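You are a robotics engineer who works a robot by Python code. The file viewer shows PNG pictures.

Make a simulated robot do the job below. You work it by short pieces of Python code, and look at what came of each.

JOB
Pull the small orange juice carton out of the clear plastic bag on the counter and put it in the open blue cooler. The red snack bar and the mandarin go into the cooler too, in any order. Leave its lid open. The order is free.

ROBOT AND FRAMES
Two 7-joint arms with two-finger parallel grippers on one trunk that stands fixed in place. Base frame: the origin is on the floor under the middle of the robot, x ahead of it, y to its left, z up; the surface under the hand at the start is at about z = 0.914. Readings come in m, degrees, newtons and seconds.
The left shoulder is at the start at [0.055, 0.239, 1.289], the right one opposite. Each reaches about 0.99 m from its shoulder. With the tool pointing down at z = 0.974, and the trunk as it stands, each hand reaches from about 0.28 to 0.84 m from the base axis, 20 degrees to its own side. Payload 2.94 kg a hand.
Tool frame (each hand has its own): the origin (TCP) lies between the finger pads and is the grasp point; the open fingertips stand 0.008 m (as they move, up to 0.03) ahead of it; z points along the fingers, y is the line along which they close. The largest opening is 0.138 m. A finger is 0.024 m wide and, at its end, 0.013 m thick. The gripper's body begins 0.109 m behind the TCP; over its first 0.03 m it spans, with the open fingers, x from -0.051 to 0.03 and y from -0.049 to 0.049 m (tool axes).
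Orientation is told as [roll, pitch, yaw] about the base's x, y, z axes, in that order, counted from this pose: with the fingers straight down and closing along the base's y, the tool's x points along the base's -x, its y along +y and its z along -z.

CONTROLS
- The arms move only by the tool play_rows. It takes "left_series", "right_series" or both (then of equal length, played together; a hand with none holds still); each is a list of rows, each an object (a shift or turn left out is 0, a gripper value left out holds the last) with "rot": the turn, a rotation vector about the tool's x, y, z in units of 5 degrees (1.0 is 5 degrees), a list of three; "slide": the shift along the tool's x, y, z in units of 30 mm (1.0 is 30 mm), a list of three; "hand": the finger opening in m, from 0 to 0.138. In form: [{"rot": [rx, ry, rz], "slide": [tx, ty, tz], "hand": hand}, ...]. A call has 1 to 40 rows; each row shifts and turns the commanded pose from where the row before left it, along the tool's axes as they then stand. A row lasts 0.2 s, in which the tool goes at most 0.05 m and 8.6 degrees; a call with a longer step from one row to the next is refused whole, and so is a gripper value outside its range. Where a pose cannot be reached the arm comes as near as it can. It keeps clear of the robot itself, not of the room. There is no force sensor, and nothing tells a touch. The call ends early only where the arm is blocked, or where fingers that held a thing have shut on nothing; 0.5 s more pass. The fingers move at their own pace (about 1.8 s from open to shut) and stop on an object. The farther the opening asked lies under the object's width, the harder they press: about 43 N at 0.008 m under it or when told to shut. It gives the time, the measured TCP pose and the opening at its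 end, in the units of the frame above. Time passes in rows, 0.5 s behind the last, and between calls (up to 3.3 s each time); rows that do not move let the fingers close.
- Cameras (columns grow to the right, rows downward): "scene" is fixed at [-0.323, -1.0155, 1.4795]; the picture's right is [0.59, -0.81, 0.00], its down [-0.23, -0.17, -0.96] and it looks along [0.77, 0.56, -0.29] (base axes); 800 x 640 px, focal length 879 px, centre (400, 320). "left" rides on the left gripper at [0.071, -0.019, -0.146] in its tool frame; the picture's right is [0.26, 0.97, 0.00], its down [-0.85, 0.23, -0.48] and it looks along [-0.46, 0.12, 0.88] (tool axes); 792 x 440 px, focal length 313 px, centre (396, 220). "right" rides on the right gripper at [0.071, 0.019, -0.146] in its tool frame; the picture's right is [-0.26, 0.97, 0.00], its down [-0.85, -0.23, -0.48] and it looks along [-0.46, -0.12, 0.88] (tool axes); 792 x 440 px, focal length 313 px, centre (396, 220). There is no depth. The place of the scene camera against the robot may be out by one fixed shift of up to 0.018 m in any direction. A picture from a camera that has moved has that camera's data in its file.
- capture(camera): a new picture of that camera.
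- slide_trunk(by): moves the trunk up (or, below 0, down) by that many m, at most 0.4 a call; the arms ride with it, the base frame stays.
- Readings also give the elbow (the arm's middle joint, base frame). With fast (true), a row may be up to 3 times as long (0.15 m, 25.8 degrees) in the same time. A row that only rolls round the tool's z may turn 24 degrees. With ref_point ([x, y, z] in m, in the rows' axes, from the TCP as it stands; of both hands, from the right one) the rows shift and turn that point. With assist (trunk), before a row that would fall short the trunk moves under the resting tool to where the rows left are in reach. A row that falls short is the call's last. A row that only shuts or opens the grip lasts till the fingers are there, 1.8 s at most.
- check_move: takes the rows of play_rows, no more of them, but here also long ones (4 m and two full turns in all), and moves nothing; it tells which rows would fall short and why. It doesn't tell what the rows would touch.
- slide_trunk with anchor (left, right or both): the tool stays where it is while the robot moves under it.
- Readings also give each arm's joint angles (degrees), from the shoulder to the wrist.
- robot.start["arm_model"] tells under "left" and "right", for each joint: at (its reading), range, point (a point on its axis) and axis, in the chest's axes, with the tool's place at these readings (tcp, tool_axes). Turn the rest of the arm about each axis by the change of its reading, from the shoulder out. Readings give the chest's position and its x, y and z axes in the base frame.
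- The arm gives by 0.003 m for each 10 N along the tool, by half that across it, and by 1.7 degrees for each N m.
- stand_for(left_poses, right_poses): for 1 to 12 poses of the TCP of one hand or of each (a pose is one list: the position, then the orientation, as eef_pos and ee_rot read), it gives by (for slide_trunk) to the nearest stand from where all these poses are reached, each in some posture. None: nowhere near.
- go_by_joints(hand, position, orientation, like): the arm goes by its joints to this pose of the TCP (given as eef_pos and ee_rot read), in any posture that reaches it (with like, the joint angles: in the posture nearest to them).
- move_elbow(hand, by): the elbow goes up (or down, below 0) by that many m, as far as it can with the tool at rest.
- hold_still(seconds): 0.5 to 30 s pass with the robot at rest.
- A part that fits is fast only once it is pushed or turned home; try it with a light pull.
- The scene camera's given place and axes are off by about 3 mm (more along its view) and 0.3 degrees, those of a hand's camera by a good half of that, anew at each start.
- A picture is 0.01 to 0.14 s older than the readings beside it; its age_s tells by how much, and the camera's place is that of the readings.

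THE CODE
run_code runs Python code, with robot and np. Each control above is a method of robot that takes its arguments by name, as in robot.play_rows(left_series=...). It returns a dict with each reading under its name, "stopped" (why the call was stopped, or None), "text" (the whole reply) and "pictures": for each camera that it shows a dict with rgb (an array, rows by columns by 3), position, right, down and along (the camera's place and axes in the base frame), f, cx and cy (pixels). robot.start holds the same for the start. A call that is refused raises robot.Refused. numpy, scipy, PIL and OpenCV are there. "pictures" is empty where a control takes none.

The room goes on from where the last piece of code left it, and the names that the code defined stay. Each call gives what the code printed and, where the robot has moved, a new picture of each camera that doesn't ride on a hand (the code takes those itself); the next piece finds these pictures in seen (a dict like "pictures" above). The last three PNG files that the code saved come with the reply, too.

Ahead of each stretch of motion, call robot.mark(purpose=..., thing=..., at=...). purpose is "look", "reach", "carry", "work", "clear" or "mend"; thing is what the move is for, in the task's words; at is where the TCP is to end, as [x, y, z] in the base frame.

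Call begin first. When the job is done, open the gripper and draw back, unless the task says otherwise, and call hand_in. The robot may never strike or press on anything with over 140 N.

Request:
begin()

```text
The code runs in /workdir/runs/start0.
time: 0.0
left_eef_pos: [0.6365, -0.1032, 1.3229]
left_ee_rot: [0.1, 0.0, 0.1]
left_opening: 0.1377
left_joint angles: [121.7, 3.1, -53.7, 22.2, 89.0, -114.6, 48.7]
left_elbow: [0.3527, 0.0691, 1.4359]
right_eef_pos: [0.2748, -0.3333, 1.3914]
right_ee_rot: [0.0, 0.1, 0.0]
right_opening: 0.1379
right_joint angles: [19.2, 127.8, 21.5, 104.1, -40.2, 111.6, -147.9]
right_elbow: [0.0315, -0.5376, 1.5017]
trunk travel left (down, up): [-0.429, 0.305]
chest position: [0.0169, -0.0011, 1.2587]
chest axes: [[0.9991, 0.0, -0.043], [0.0, 1.0, 0.0004], [0.043, -0.0004, 0.9991]]
at 0 s; pictures: scene
```

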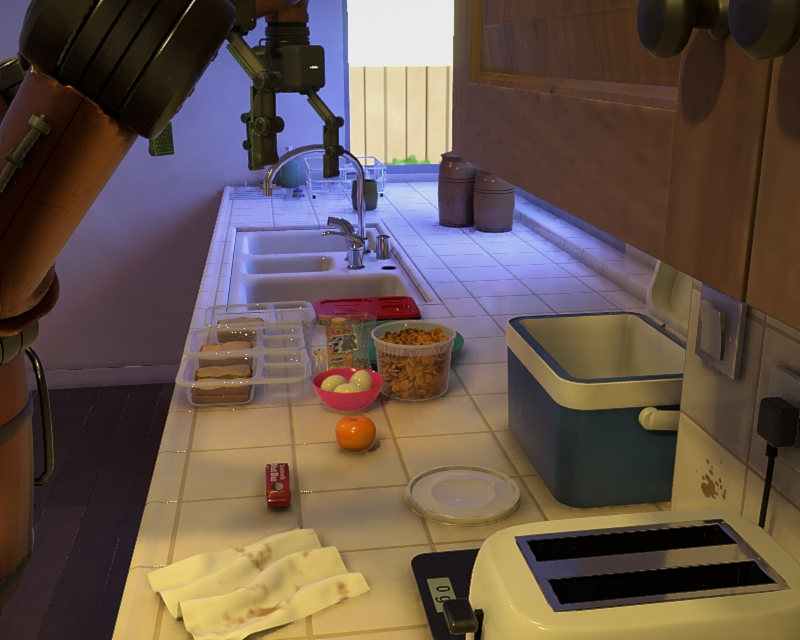

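```python
from PIL import Image
import json
def save(p,name,scale=1,crop=None):
    im=Image.fromarray(p['rgb'])
    if crop: im=im.crop(crop)
    if scale!=1: im=im.resize((int(im.width*scale),int(im.height*scale)),Image.LANCZOS)
    im.save(name)
print(robot.start.keys())
print(robot.start['arm_model'])
S0=robot.capture(camera='scene')['pictures']['scene']
L0=robot.capture(camera='left')['pictures']['left']
R0=robot.capture(camera='right')['pictures']['right']
for p in (S0,L0,R0): print({k:v for k,v in p.items() if k!='rgb'})
save(S0,'s.png',4,(240,260,500,480));save(L0,'l.png',2);save(R0,'r.png',2)
```

```text
dict_keys(['stopped', 'text', 'time', 'left_eef_pos', 'left_ee_rot', 'left_opening', 'left_joint angles', 'left_elbow', 'right_eef_pos', 'right_ee_rot', 'right_opening', 'right_joint angles', 'right_elbow', 'trunk travel left (down, up)', 'chest position', 'chest axes', 'pictures', 'arm_model'])
{'left': {'at': [121.73, 3.15, -53.7, 22.25, 89.03, -114.63, 48.66], 'range': [[-66.0, 170.0], [-23.0, 147.0], [-147.0, 147.0], [2.0, 144.0], [-164.0, 164.0], [-115.0, 115.0], [-172.0, 172.0]], 'point': [[0.0197, 0.1755, 0.0001], [0.0382, 0.2396, 0.0319], [0.1309, 0.1966, 0.0786], [0.332, 0.069, 0.1925], [0.4203, 0.0144, 0.242], [0.6064, -0.1025, 0.3481], [0.6087, -0.1025, 0.2932]], 'axis': [[0.0001, -0.9555, -0.2951], [-0.5261, -0.251, 0.8125], [-0.825, 0.3824, -0.4161], [0.3019, -0.3242, -0.8965], [-0.5827, 0.6815, -0.4427], [-0.7493, -0.6615, -0.032], [-0.0432, 0.0006, 0.9991]], 'slides': [False, False, False, False, False, False, False], 'tcp': [0.6175, -0.1026, 0.0913], 'tool_axes': [[-0.9991, -0.0013, -0.0432], [-0.0013, 1.0, -0.0006], [0.0432, -0.0006, -0.9991]]}, 'right': {'at': [19.21, 127.79, 21.46, 104.12, -40.22, 111.58, -147.94], 'range': [[-66.0, 170.0], [-23.0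, 147.0], [-147.0, 147.0], [2.0, 144.0], [-164.0, 164.0], [-115.0, 115.0], [-172.0, 172.0]], 'point': [[0.0197, -0.1744, 0.0002], [0.0268, -0.248, 0.0014], [0.0138, -0.3374, 0.0682], [0.0077, -0.5362, 0.2418], [0.0954, -0.5036, 0.3088], [0.2418, -0.332, 0.4016], [0.2442, -0.332, 0.3467]], 'axis': [[-0.0001, -0.9552, 0.2959], [-0.9443, -0.0973, -0.3145], [-0.1159, -0.7958, 0.5944], [-0.6323, 0.5206, 0.5738], [0.7712, 0.4941, 0.4014], [-0.5309, 0.8471, -0.0229], [0.0431, 0.0, -0.9991]], 'slides': [False, False, False, False, False, False, False], 'tcp': [0.2529, -0.332, 0.1449], 'tool_axes': [[-0.9991, -0.0007, -0.0431], [-0.0007, 1.0, 0.0], [0.0431, 0.0, -0.9991]]}}
{'position': array([-0.323 , -1.0155,  1.4795]), 'right': array([ 0.5873, -0.8093,  0.    ]), 'down': array([-0.235 , -0.1705, -0.9569]), 'along': array([ 0.7745,  0.5621, -0.2903]), 'f': 879.2, 'cx': 400.0, 'cy': 320.0, 'age_s': 0.089}
{'position': array([ 0.5662, -0.1225,  1.4694]), 'right': array([-0.264 ,  0.9645,  0.    ]), 'down': array([0.8488, 0.2324, 0.4749]), 'along': array([ 0.4581,  0.1254, -0.8801]), 'f': 313.1, 'cx': 396.0, 'cy': 220.0, 'age_s': 0.031}
{'position': array([ 0.2041, -0.3144,  1.5354]), 'right': array([2.609e-01, 9.654e-01, 7.000e-04]), 'down': array([ 0.8493, -0.2299,  0.4752]), 'along': array([ 0.459 , -0.1233, -0.8799]), 'f': 313.1, 'cx': 396.0, 'cy': 220.0, 'age_s': 0.016}
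at 0 s; pictures: s.png, l.png, r.png
```

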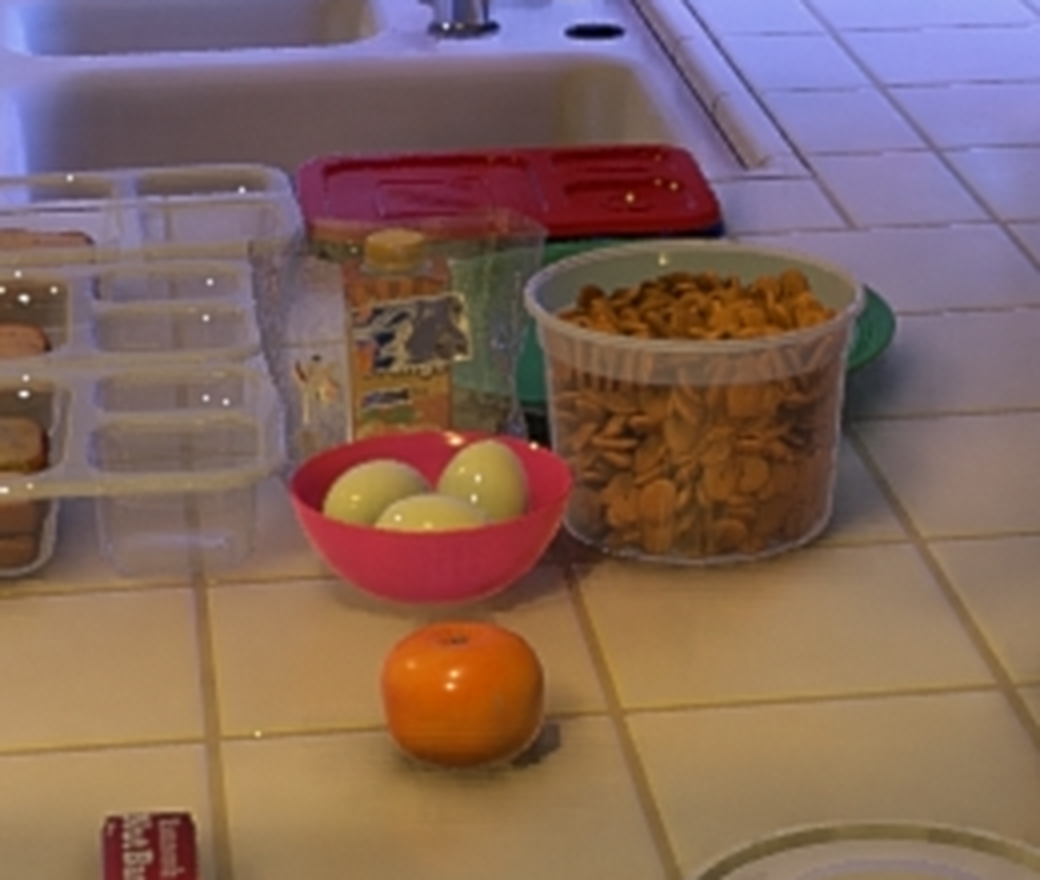

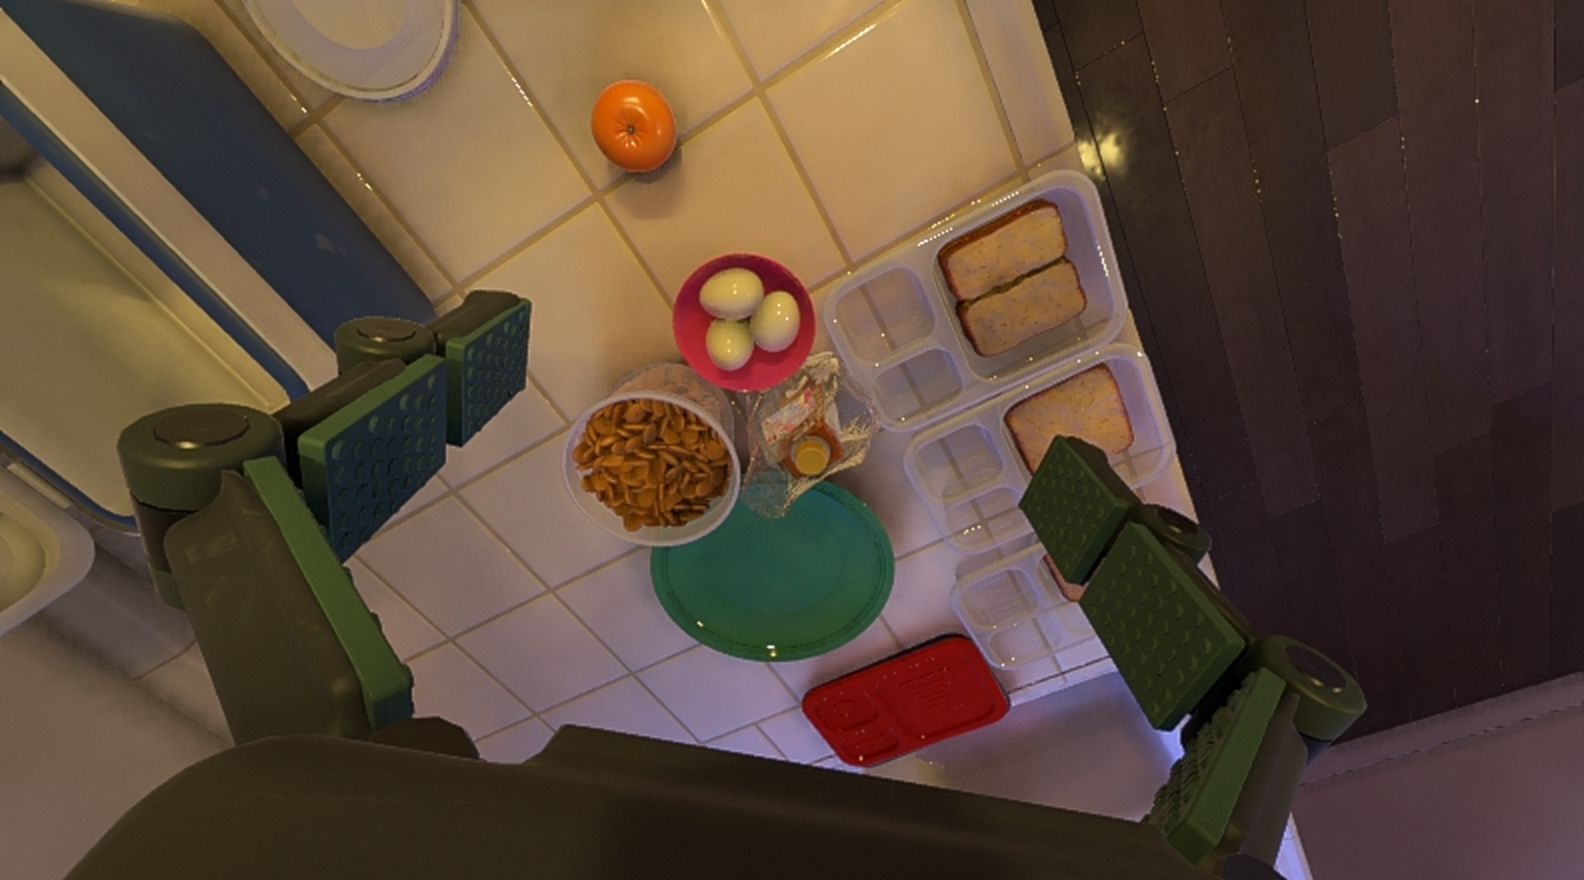

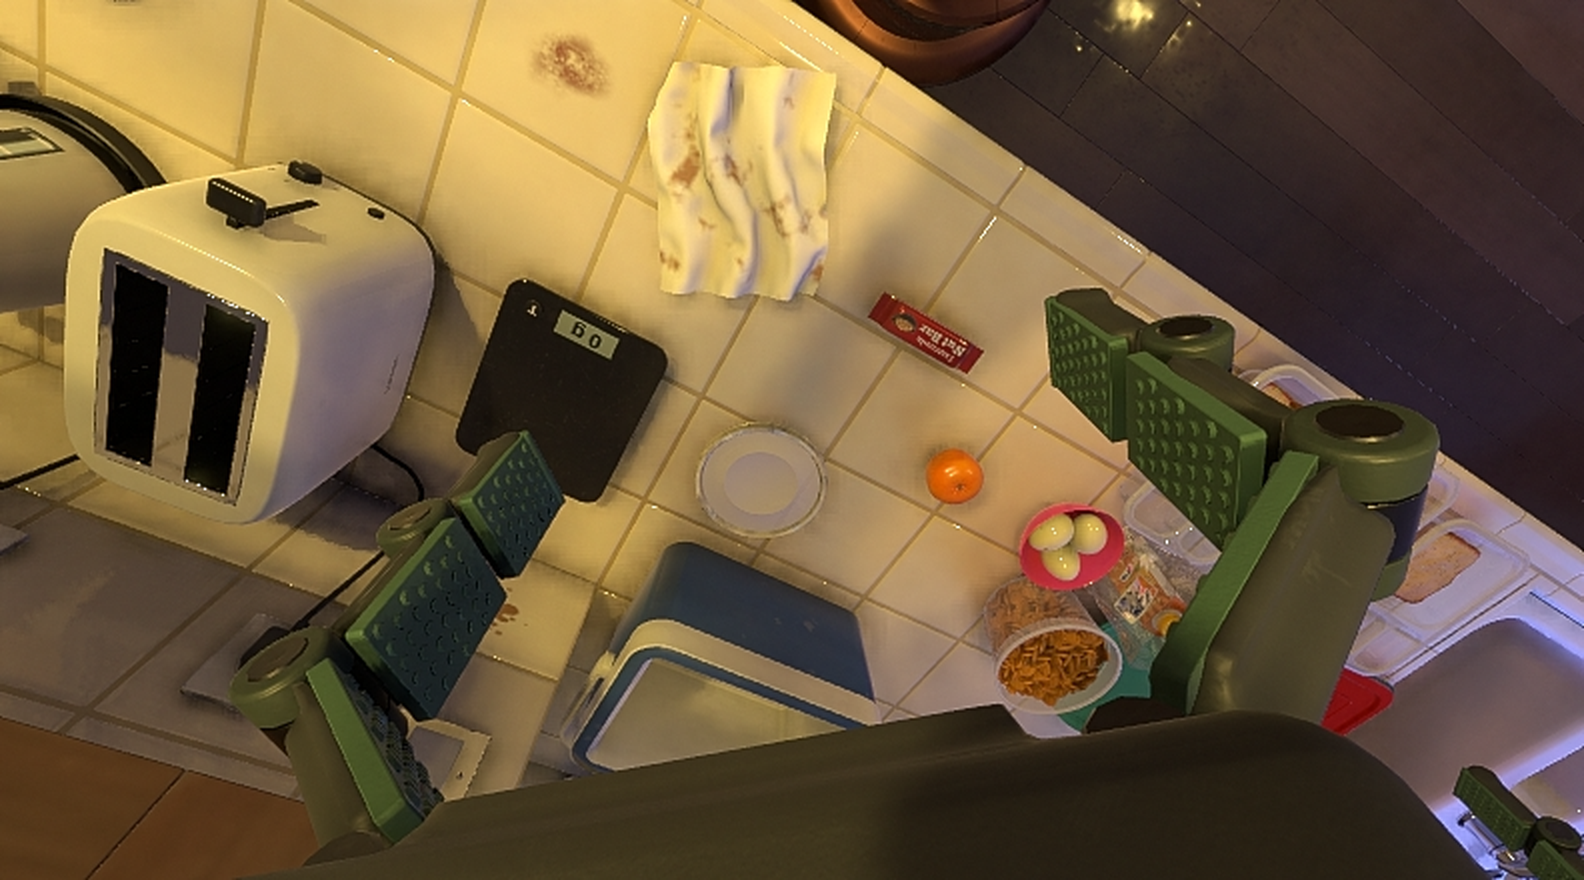

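```python
def ray(p,u,v):
    d=p['along']+p['right']*(u-p['cx'])/p['f']+p['down']*(v-p['cy'])/p['f']
    return p['position'],d/np.linalg.norm(d)
def onz(p,u,v,z=0.914):
    o,d=ray(p,u,v); return o+d*(z-o[2])/d[2]
def proj(p,X):
    d=np.asarray(X)-p['position']; z=d@p['along']
    return np.array([p['cx']+p['f']*(d@p['right'])/z,p['cy']+p['f']*(d@p['down'])/z])
def tri(*obs):
    A=np.zeros((3,3));b=np.zeros(3)
    for p,u,v in obs:
        o,d=ray(p,u,v);M=np.eye(3)-np.outer(d,d);A+=M;b+=M@o
    X=np.linalg.solve(A,b)
    return X,[np.round(proj(p,X)-[u,v],1) for p,u,v in obs]
np.set_printoptions(precision=4,suppress=True)
save(S0,'s.png',10,(290,295,400,405));save(L0,'l.png',10,(350,160,460,270));save(R0,'r.png',10,(520,250,630,360))
```

```text
at 0 s; pictures: s.png, l.png, r.png
```

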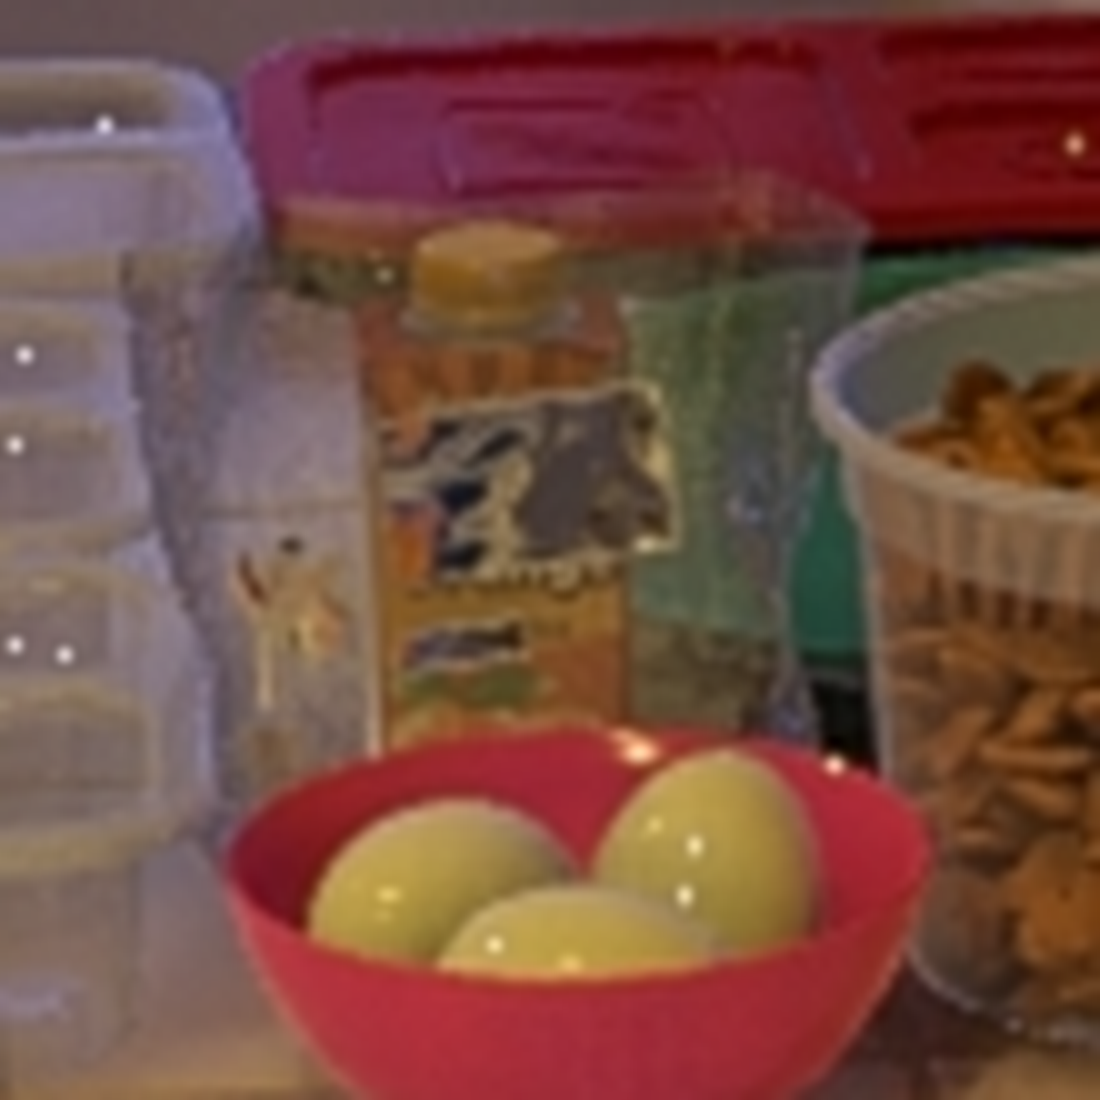

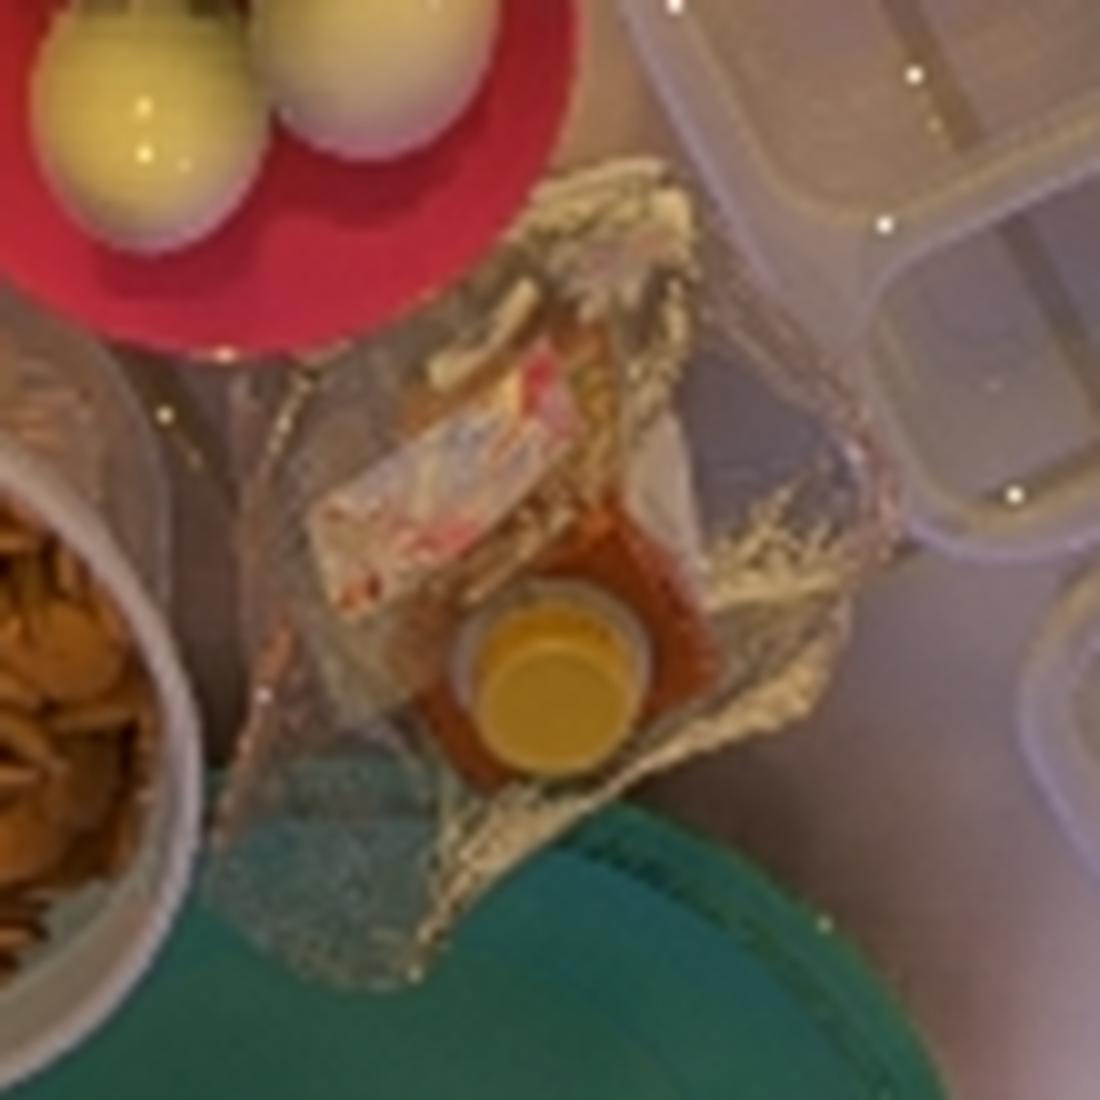

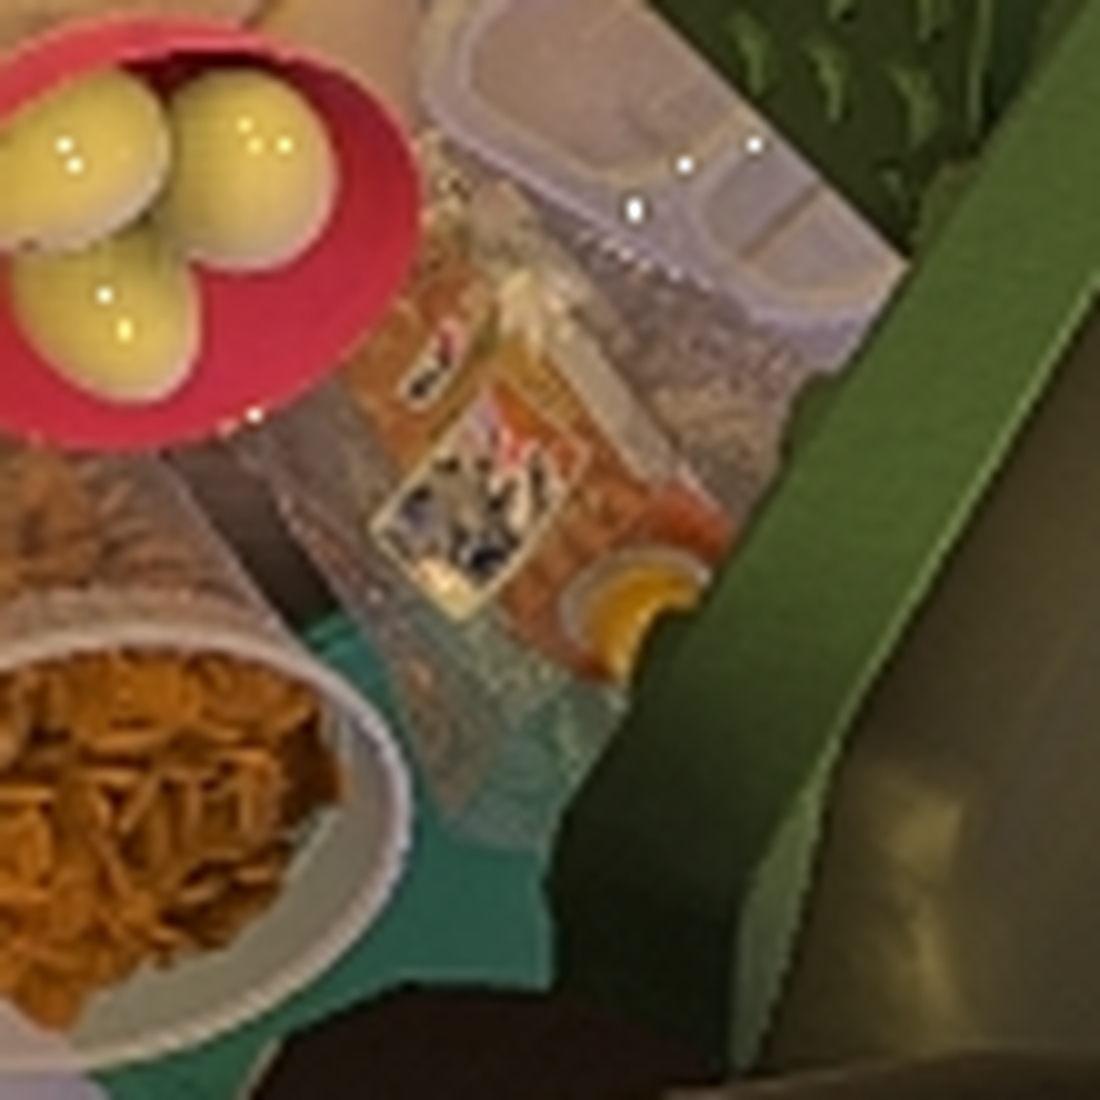

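```python
import cv2
def ortho(p,z,x0,x1,y0,y1,res=0.001,grid=0.05):
    # picture: up=+x, left=+y
    xs=np.arange(x1,x0,-res);ys=np.arange(y1,y0,-res)
    X,Y=np.meshgrid(xs,ys,indexing='ij')
    P=np.stack([X,Y,np.full_like(X,z)],-1)-p['position']
    zz=P@p['along']
    u=p['cx']+p['f']*(P@p['right'])/zz-0.5;v=p['cy']+p['f']*(P@p['down'])/zz-0.5
    im=cv2.remap(p['rgb'],u.astype('f4'),v.astype('f4'),cv2.INTER_CUBIC).copy()
    if grid:
        for x in np.arange(np.ceil(x0/grid)*grid,x1,grid):
            for y in np.arange(np.ceil(y0/grid)*grid,y1,grid):
                cv2.drawMarker(im,(int(round((y1-y)/res)),int(round((x1-x)/res))),(0,255,255),cv2.MARKER_CROSS,5,1)
            cv2.putText(im,'%.2f'%x,(2,int((x1-x)/res)),0,0.4,(0,255,255),1)
        for y in np.arange(np.ceil(y0/grid)*grid,y1,grid):
            cv2.putText(im,'%.2f'%y,(int((y1-y)/res)-15,12),0,0.4,(0,255,255),1)
    return im
for p,n in((S0,'s'),(L0,'l'),(R0,'r')):
    Image.fromarray(ortho(p,0.914,0.1,1.0,-0.75,0.25)).save(n+'.png')
print(tri((L0,315.5,65),(R0,479,243.5)),tri((L0,315.5,65),(R0,479,243.5),(S0,353.75,420)))
print('cap',tri((L0,405.5,231),(S0,339,319.5)))
```

```text
(array([ 0.6158, -0.2339,  0.948 ]), [array([-0.2,  0.1]), array([ 0.1, -0.1])]) (array([ 0.6187, -0.2365,  0.9495]), [array([-2.5,  1.7]), array([-0.7,  1.6]), array([-5.2,  1.9])])
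cap (array([ 0.8196, -0.0434,  1.0245]), [array([-3.8,  2.4]), array([-4.1,  1.1])])
at 0 s; pictures: s.png, l.png, r.png
```

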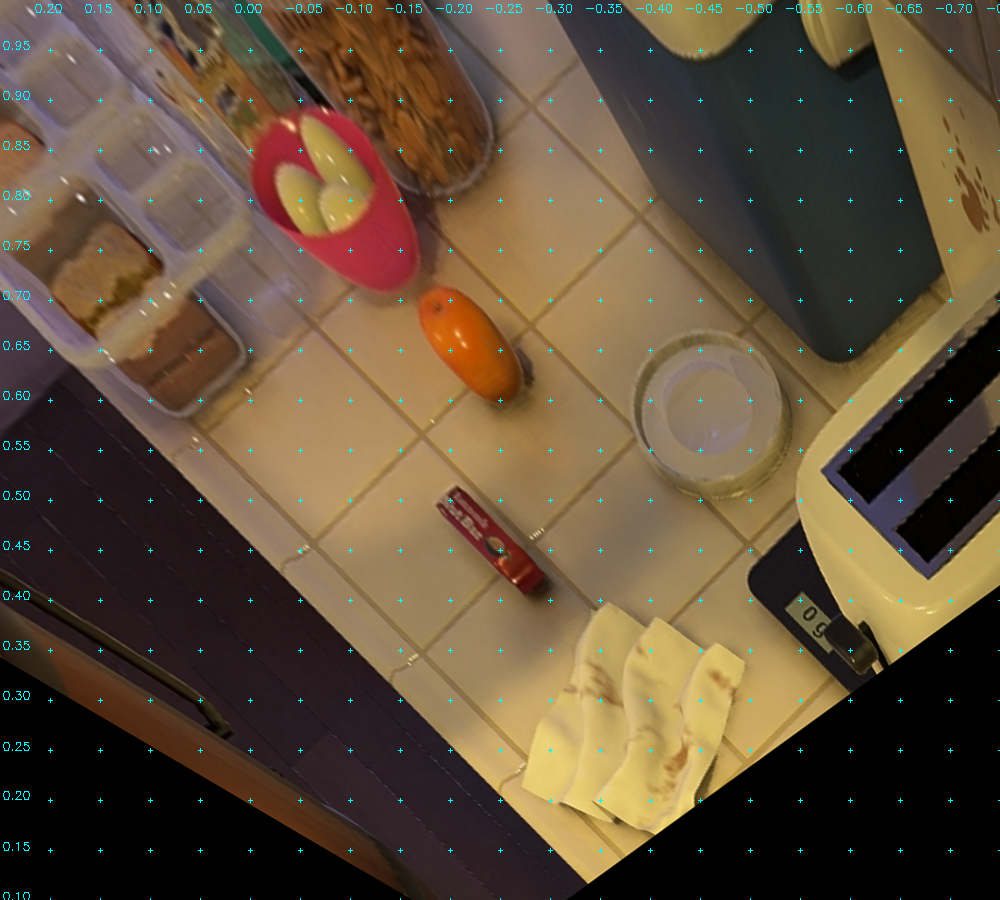

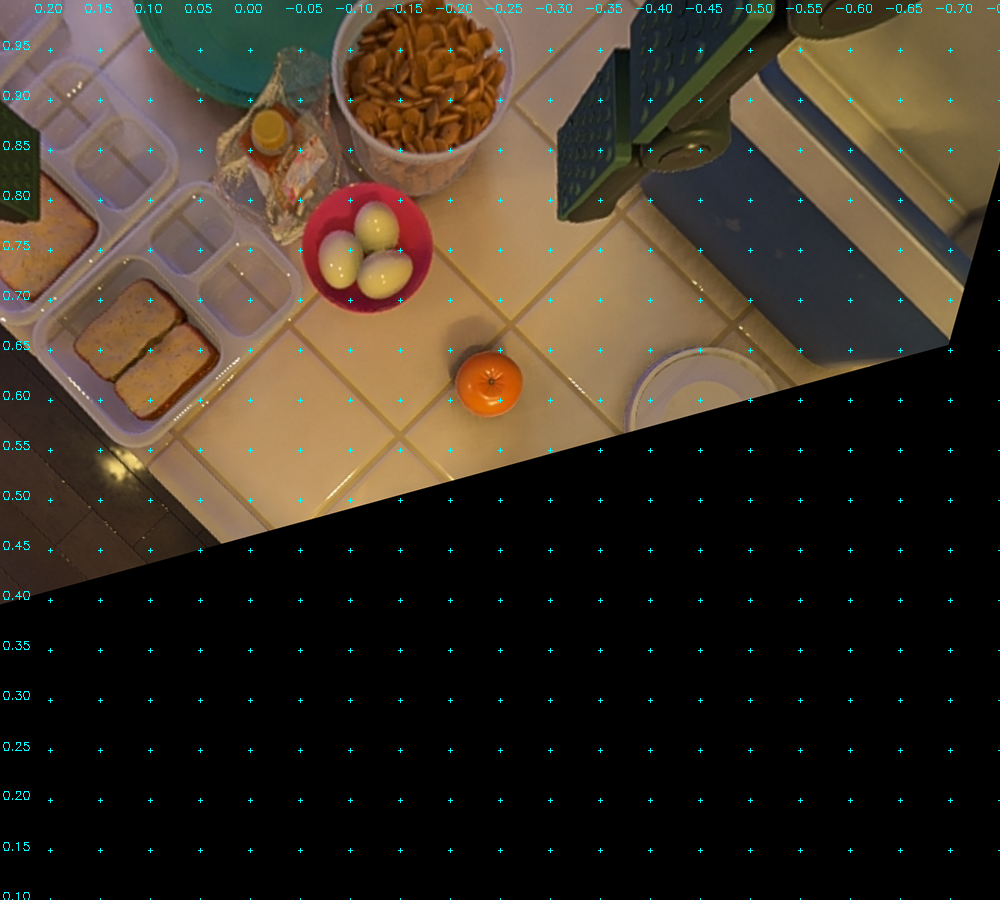

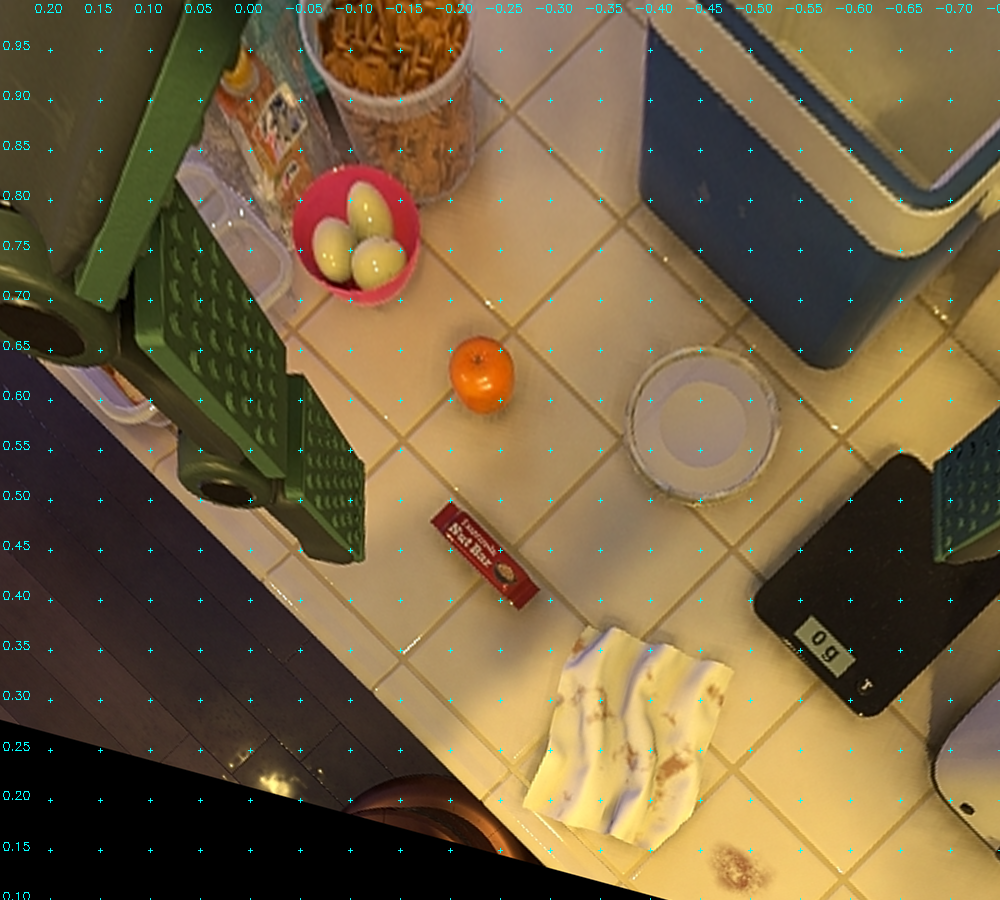

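```python
from scipy.spatial.transform import Rotation as Rot
from scipy.optimize import least_squares
from scipy.ndimage import map_coordinates, gaussian_filter
def refine_cross(p,X0,z=0.914,L=0.03):
    g=p['rgb'].astype(float).mean(2)
    U=np.array([1,1,0])/2**.5;W=np.array([1,-1,0])/2**.5
    X=np.array([X0[0],X0[1],z])
    for it in range(2):
      for a,b in((U,W),(W,U)):
        off=np.arange(-0.012,0.0121,0.00025)
        ts=np.r_[np.linspace(-L,-0.008,20),np.linspace(0.008,L,20)]
        P=X+off[:,None,None]*b+ts[None,:,None]*a-p['position']
        zz=P@p['along'];u=p['cx']+p['f']*(P@p['right'])/zz-.5;v=p['cy']+p['f']*(P@p['down'])/zz-.5
        val=map_coordinates(g,[v,u],order=3)
        val-=val.mean(0)
        prof=np.median(val,1);prof-=np.polyval(np.polyfit(off,prof,1),off)
        prof=gaussian_filter(prof,5)
        m=np.abs(off)<0.007
        X=X+b*off[m][np.argmin(prof[m])]
    return X
pts={'S':[(424,428),(533,322),(643,218),(747,327),(311,319),(532,105),(751,541),(527,539),(422,652)],
'L':[(399,437),(511,327),(293,324),(513,104)],
'R':[(403,441),(513,331),(622,222),(731,330),(512,112),(731,549),(841,439),(733,766),(843,875),(404,659)]}
cams={'S':S0,'L':L0,'R':R0}
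obs=[]
for k in pts:
    for c,r in pts[k]:
        X=refine_cross(cams[k],(1-r/1000,0.25-c/1000))
        uu=(X[0]+X[1])/2**.5;ww=(X[0]-X[1])/2**.5
        i=round((uu-0.287)/0.155);j=round((ww-0.505)/0.155)
        print(k,X,round(uu,4),round(ww,4),i,j)
        obs.append((k,proj(cams[k],X),i,j))
def adj(p,q):
    R=Rot.from_rotvec(q[3:6]).as_matrix();d=dict(p)
    d['position']=p['position']+q[:3]
    for a in('right','down','along'): d[a]=R@p[a]
    return d
def res(q):
    cc={k:adj(cams[k],q[6*n:6*n+6]) for n,k in enumerate('SLR')}
    u0,w0,s,th,z=q[18:]
    U=np.array([np.cos(th),np.sin(th),0]);W=np.array([np.sin(th),-np.cos(th),0])
    r=[]
    for k,px,i,j in obs:
        r+=list((proj(cc[k],U*(u0+i*s)+W*(w0+j*s)+[0,0,z])-px)/0.4)
    X,e=tri((cc['L'],315.5,65),(cc['R'],479,243.5),(cc['S'],353.75,420))
    for k,px in(('L',(315.5,65)),('R',(479,243.5)),('S',(353.75,420))): r+=list((proj(cc[k],X)-px)/0.6)
    X,e=tri((cc['L'],405.5,231),(cc['S'],339,319.5))
    for k,px in(('L',(405.5,231)),('S',(339,319.5))): r+=list((proj(cc[k],X)-px)/0.6)
    r+=list(q[0:3]/0.011)+list(q[3:6]/0.004)+list(q[6:9]/0.0015)+list(q[9:12]/0.0025)+list(q[12:15]/0.0015)+list(q[15:18]/0.0025)+[(z-0.914)/0.004]
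    return np.array(r)
sol=least_squares(res,np.r_[np.zeros(18),0.287,0.505,0.155,np.pi/4,0.914],loss='soft_l1',x_scale=0.01)
print(sol.x[:18].reshape(3,6),sol.x[18:],np.degrees(sol.x[21]));print(np.round(sol.fun,1))
qS=sol.x[:6];Sc,Lc,Rc=[adj(cams[k],sol.x[6*n:6*n+6]) for n,k in enumerate('SLR')]
save(S0,'s.png',3.5,(440,130,800,530))
save(L0,'l.png',4,(0,0,260,330));save(R0,'r.png',3.5,(0,230,460,440))
```

```text
S [ 0.5655 -0.1717  0.914 ] 0.2784 0.5213 0 0
S [ 0.675  -0.2803  0.914 ] 0.2791 0.6755 0 1
S [ 0.7839 -0.3893  0.914 ] 0.2791 0.8296 0 2
S [ 0.6746 -0.4975  0.914 ] 0.1252 0.8288 -1 2
S [ 0.6755 -0.0629  0.914 ] 0.4332 0.5222 1 0
S [ 0.8939 -0.2806  0.914 ] 0.4337 0.8305 1 2
S [ 0.4556 -0.4976  0.914 ] -0.0297 0.6741 -2 1
S [ 0.4557 -0.2816  0.914 ] 0.1231 0.5213 -1 0
S [ 0.3471 -0.1711  0.914 ] 0.1245 0.3664 -1 -1
L [ 0.5649 -0.1492  0.914 ] 0.294 0.505 0 0
L [ 0.6757 -0.2601  0.914 ] 0.2938 0.6617 0 1
L [ 0.6758 -0.0382  0.914 ] 0.4508 0.5049 1 0
L [ 0.8983 -0.2596  0.914 ] 0.4516 0.8188 1 2
R [ 0.5602 -0.1525  0.914 ] 0.2883 0.504 0 0
R [ 0.6694 -0.2619  0.914 ] 0.2881 0.6585 0 1
R [ 0.7785 -0.3711  0.914 ] 0.2881 0.8129 0 2
R [ 0.6695 -0.4808  0.914 ] 0.1334 0.8134 -1 2
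R [ 0.8876 -0.2616  0.914 ] 0.4426 0.8127 1 2
R [ 0.4506 -0.4821  0.914 ] -0.0222 0.6595 -2 1
R [ 0.5605 -0.5915  0.914 ] -0.022 0.8146 -2 2
R [ 0.2317 -0.4828  0.914 ] -0.1776 0.5052 -3 0
R [ 0.1213 -0.5928  0.914 ] -0.3334 0.505 -4 0
R [ 0.3405 -0.1521  0.914 ] 0.1332 0.3483 -1 -1
[[-0.0073  0.004   0.0085  0.0013  0.0025  0.0052]
 [ 0.     -0.0008 -0.0019 -0.0007  0.0009 -0.0001]
 [ 0.0001  0.0007  0.0016  0.0004 -0.0042 -0.0001]] [0.2923 0.5061 0.1561 0.7867 0.9136] 45.07559228689024
[-0.  -0.1 -0.2  0.1  0.1 -0.1  0.6  0.3 -0.5  0.2 -0.2  0.   0.  -0.
 -1.4 -1.   0.6  0.2 -0.3  0.3  0.3  0.6 -0.2 -0.2  0.2 -0.9  0.1 -0.4
 -0.   0.1 -0.2  0.4 -0.4  0.4 -0.1  0.1  0.2  0.2  0.2  0.1  0.2 -0.8
 -0.1 -0.  -0.5  0.3 -0.5 -0.9  1.2 -0.3  1.4  0.  -0.1  0.1 -0.1 -0.1
 -0.7  0.4  0.8  0.3  0.6  1.3  0.  -0.6 -1.3 -0.3  0.3 -0.   0.   0.5
  1.1  0.1 -1.7 -0.  -0.1]
at 0 s; pictures: s.png, l.png, r.png
```

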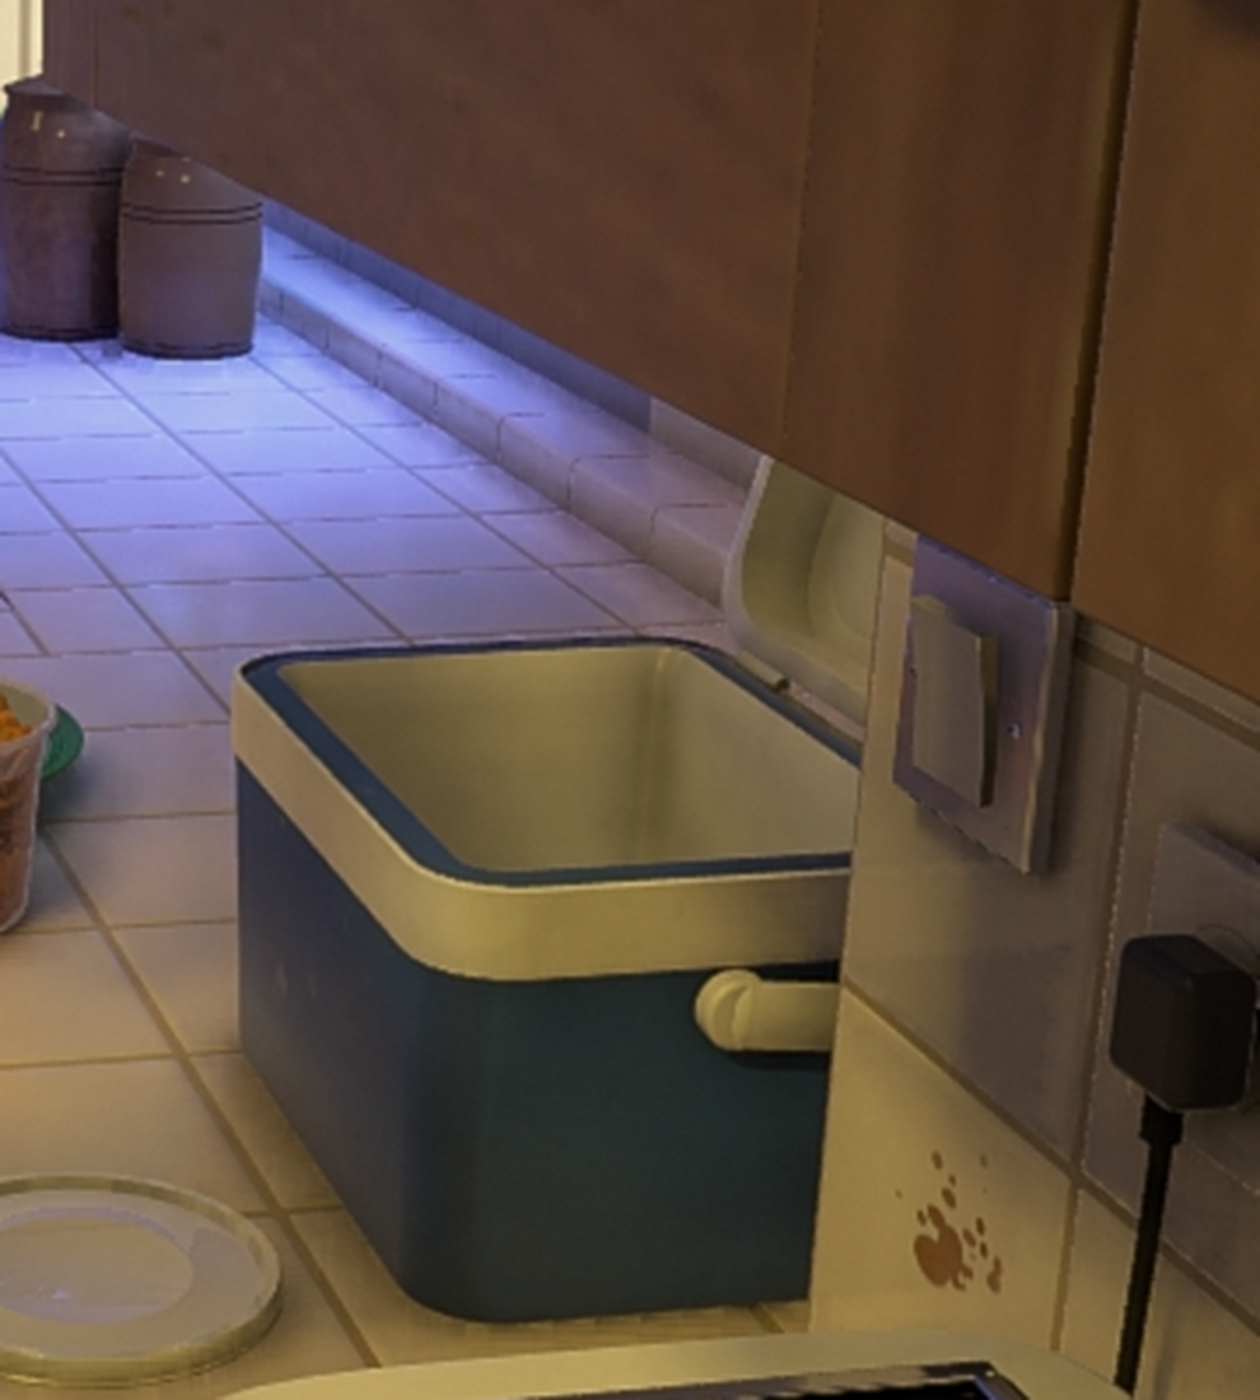

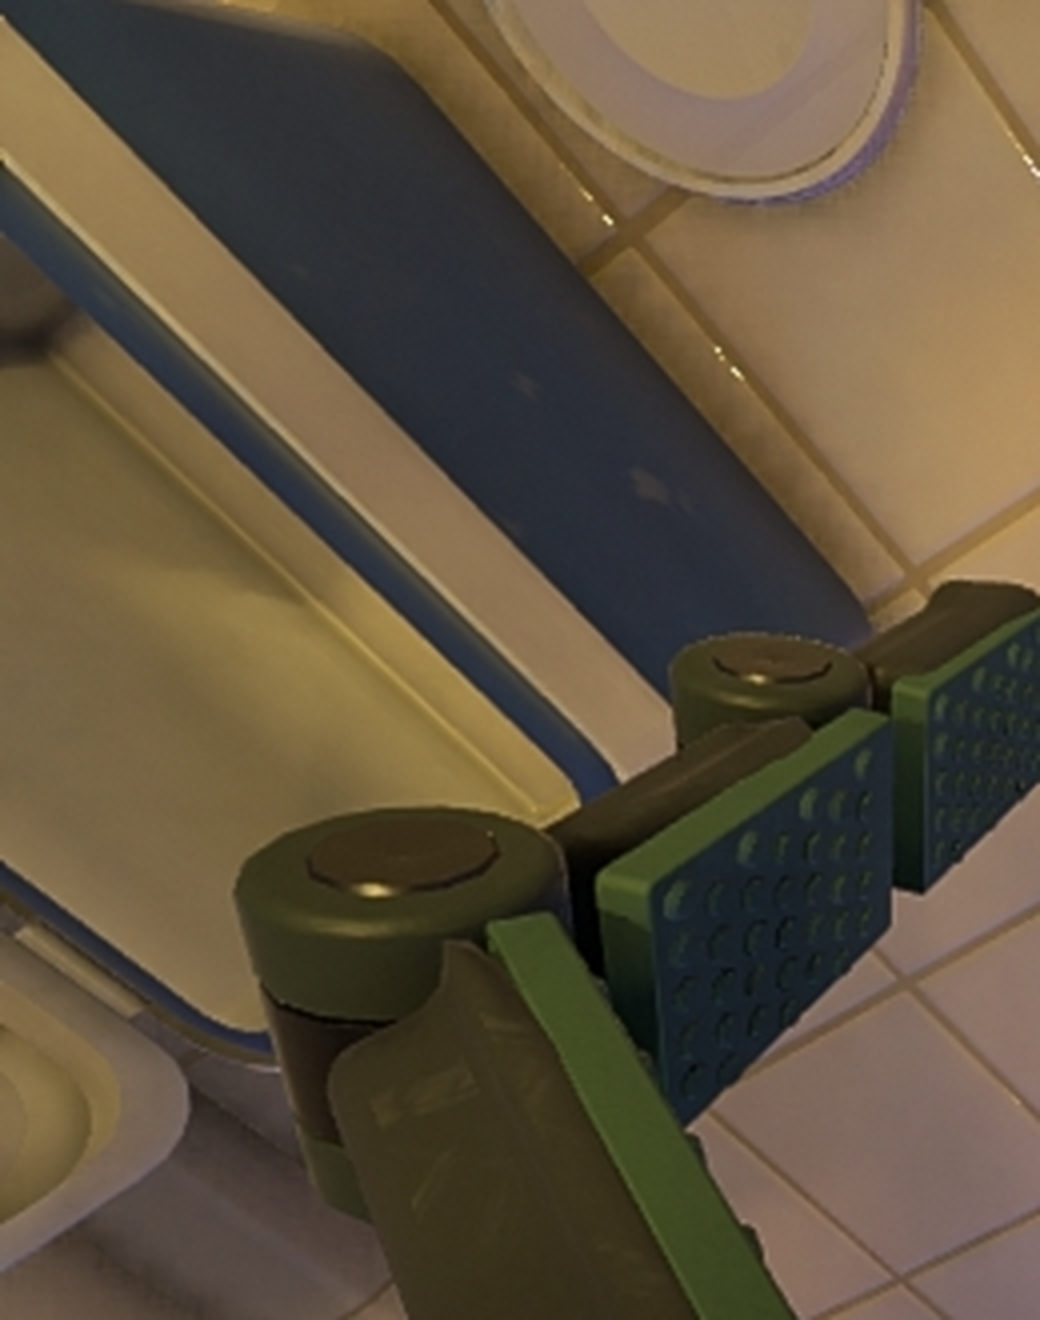

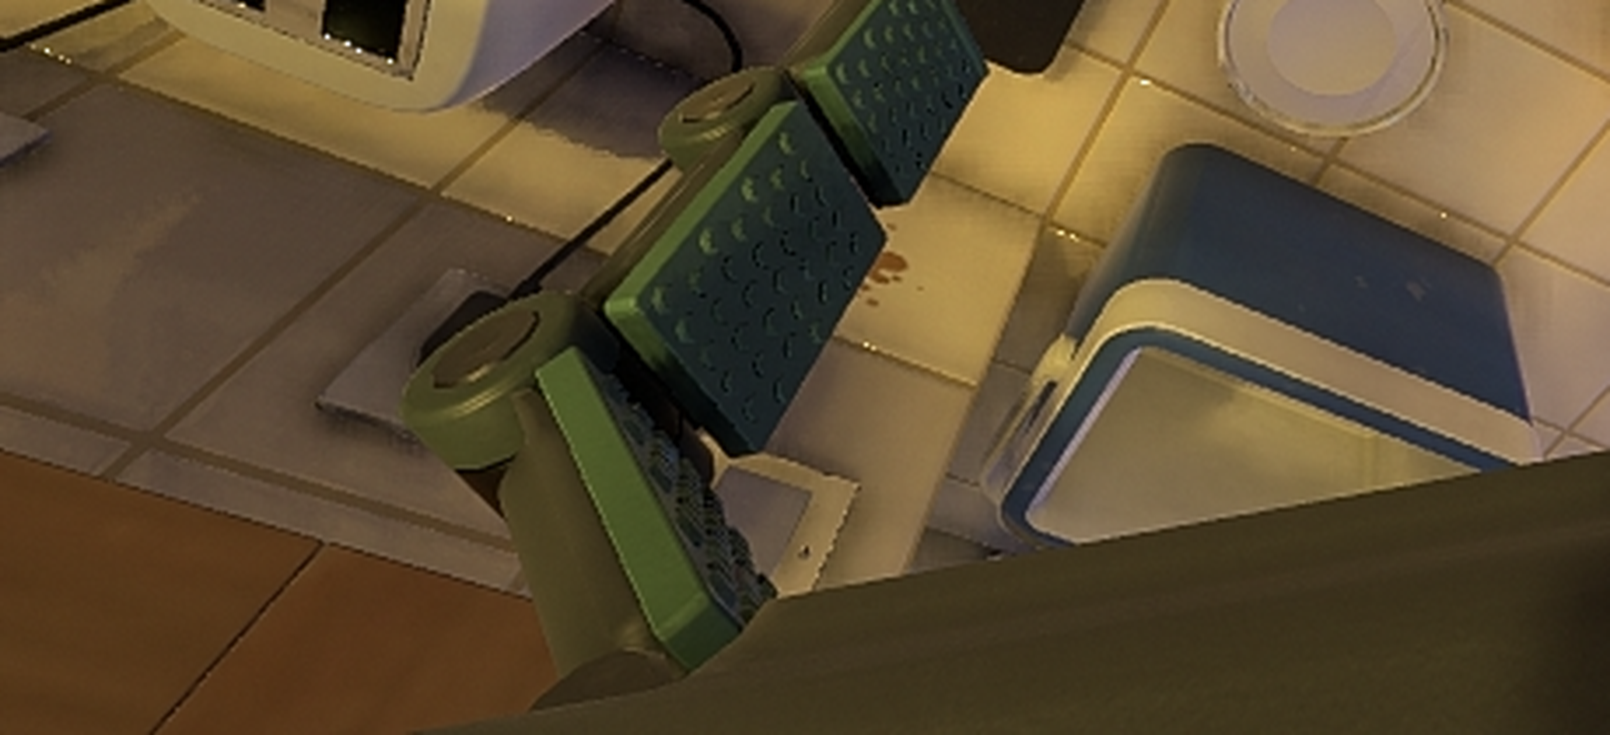

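```python
U=np.array([1,1,0])/2**.5;W=np.array([1,-1,0])/2**.5;Z=np.array([0,0,1.])
def uw(X): return np.array([X@U,X@W,X[2]])
def xy(u,w,z): return U*u+W*w+Z*z
s=lambda a,b:(Sc,440+a/3.5,130+b/3.5)
r=lambda a,b:(Rc,a/3.5,230+b/3.5)
l=lambda a,b:(Lc,a/4,b/4)
for n,o in dict(door=(s(1063,600),r(325,543)),rim_fr=(s(470,868),r(1143,345)),rim_fl=(s(277,663),l(578,800)),rim_bl=(s(675,645),l(245,1030)),wall=(s(843,982),r(975,385))).items():
    X,e=tri(*o);print(n,X,uw(X),e)
    if n=='door': zd=X[2]
print('cab end',uw(onz(*s(43,80),zd)),uw(onz(*s(265,197),zd)),uw(onz(*s(1260,692),zd)),uw(onz(*r(0,452),zd)))
print('scene cam',uw(Sc['position']))
print('cap',tri((Lc,405.5,231),(Sc,339,319.5)))
print('mand',tri((Lc,315.5,65),(Rc,479,243.5),(Sc,353.75,420)))
print('mand c',tri((Lc,317,63),(Rc,477.5,238),(Sc,355.7,433.5)))
```

```text
door [ 0.479  -0.8076  1.2716] [-0.2324  0.9098  1.2716] [array([ 1.2, -2.4]), array([ 1.4, -1.9])]
rim_fr [ 0.6383 -0.5727  1.0941] [0.0464 0.8563 1.0941] [array([ 0. , -0.2]), array([ 0.1, -0.1])]
rim_fl [ 0.8175 -0.3949  1.0955] [0.2988 0.8573 1.0955] [array([-0. , -0.1]), array([ 0.1, -0.1])]
rim_bl [ 0.9494 -0.5234  1.0935] [0.3012 1.0414 1.0935] [array([-0.4,  0.3]), array([-0.5,  0.4])]
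wall [ 0.6686 -0.6998  1.0698] [-0.0221  0.9677  1.0698] [array([-0.6,  0.5]), array([-0.2,  0.4])]
cab end [1.0059 0.9    1.2716] [0.4852 0.8984 1.2716] [-0.3204  0.9086  1.2716] [-0.3407  0.9156  1.2716]
scene cam [-0.9488  0.4817  1.488 ]
cap (array([ 0.806 , -0.0423,  1.0354]), [array([-0.1,  0. ]), array([-0.1, -0. ])])
mand (array([ 0.6135, -0.2326,  0.9585]), [array([-0.3, -0.5]), array([ 0.7, -0.2]), array([0.8, 0. ])])
mand c (array([ 0.6129, -0.234 ,  0.9375]), [array([0.6, 0.3]), array([-0.6,  0.2]), array([-0.4, -0.3])])
at 0 s; pictures: none, as the robot has not moved
```

```python
X,e=tri(s(97,108),r(325,543));print('door gap',uw(X),e); print('cab end',uw(onz(*s(43,80),X[2])))
R_0=np.diag([-1.,1,-1])
def Rm(rpy): return Rot.from_euler('xyz',rpy,degrees=True).as_matrix()@R_0
def rpy(R): return Rot.from_matrix(R@R_0.T).as_euler('xyz',degrees=True)
def Rt(yaw,tilt=0,az=0):
    # fingers lean by tilt toward azimuth az
    a=np.radians(az);ax=np.array([np.sin(a),-np.cos(a),0])
    return Rot.from_rotvec(ax*np.radians(tilt)).as_matrix()@Rm([0,0,yaw])
def pose(P,R): return [float(v) for v in list(P)+list(rpy(R))]
print(Rt(0,20,0)[:,2])
tests={'carton':([0.806,-0.042,1.005],[Rt(45),Rt(-135),Rt(45,10,45),Rt(-135,10,45),Rt(45,20,45),Rt(-135,20,45)]),
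'carton_up':([0.806,-0.042,1.2],[Rt(45),Rt(-135),Rt(45,10,45),Rt(45,20,45),Rt(-135,20,45)]),
'cool':(xy(0.17,0.94,1.0),[Rt(-45),Rt(135),Rt(45),Rt(-45,10,-45),Rt(-45,20,-45),Rt(135,20,-45)]),
'cool_up':(xy(0.17,0.94,1.22),[Rt(-45),Rt(135),Rt(45),Rt(-45,10,-45),Rt(-45,20,-45),Rt(135,20,-45)])}
for n,(P,Rs) in tests.items():
    for R in Rs:
        o=robot.stand_for(right_poses=[pose(P,R)])
        print(n,np.round(pose(P,R),2),o['text'])
```

```text
door gap [-0.1622  0.6643  1.3932] [array([-0.2,  0.3]), array([-0.3,  0.5])]
cab end [-0.0925  0.6649  1.3932]
[ 0.342   0.     -0.9397]
carton [ 0.81 -0.04  1.    0.    0.   45.  ] by: None
carton [   0.81   -0.04    1.      0.      0.   -135.  ] by: None
carton [  0.81  -0.04   1.     0.   -10.    45.  ] by: None
carton [   0.81   -0.04    1.      0.     10.   -135.  ] by: None
carton [  0.81  -0.04   1.    -0.   -20.    45.  ] by: None
carton [   0.81   -0.04    1.      0.     20.   -135.  ] by: None
carton_up [ 0.81 -0.04  1.2   0.    0.   45.  ] by: None
carton_up [   0.81   -0.04    1.2     0.      0.   -135.  ] by: None
carton_up [  0.81  -0.04   1.2    0.   -10.    45.  ] by: None
carton_up [  0.81  -0.04   1.2   -0.   -20.    45.  ] by: None
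carton_up [   0.81   -0.04    1.2     0.     20.   -135.  ] by: None
cool [  0.78  -0.54   1.     0.     0.   -45.  ] by: None
cool [  0.78  -0.54   1.     0.     0.   135.  ] by: None
cool [ 0.78 -0.54  1.    0.    0.   45.  ] by: None
cool [  0.78  -0.54   1.     0.   -10.   -45.  ] by: None
cool [  0.78  -0.54   1.     0.   -20.   -45.  ] by: -0.2
cool [  0.78  -0.54   1.     0.    20.   135.  ] by: -0.2
cool_up [  0.78  -0.54   1.22   0.     0.   -45.  ] by: None
cool_up [  0.78  -0.54   1.22   0.     0.   135.  ] by: None
cool_up [ 0.78 -0.54  1.22  0.    0.   45.  ] by: None
cool_up [  0.78  -0.54   1.22   0.   -10.   -45.  ] by: None
cool_up [  0.78  -0.54   1.22   0.   -20.   -45.  ] by: None
cool_up [  0.78  -0.54   1.22   0.    20.   135.  ] by: None
at 0 s; pictures: scene
```

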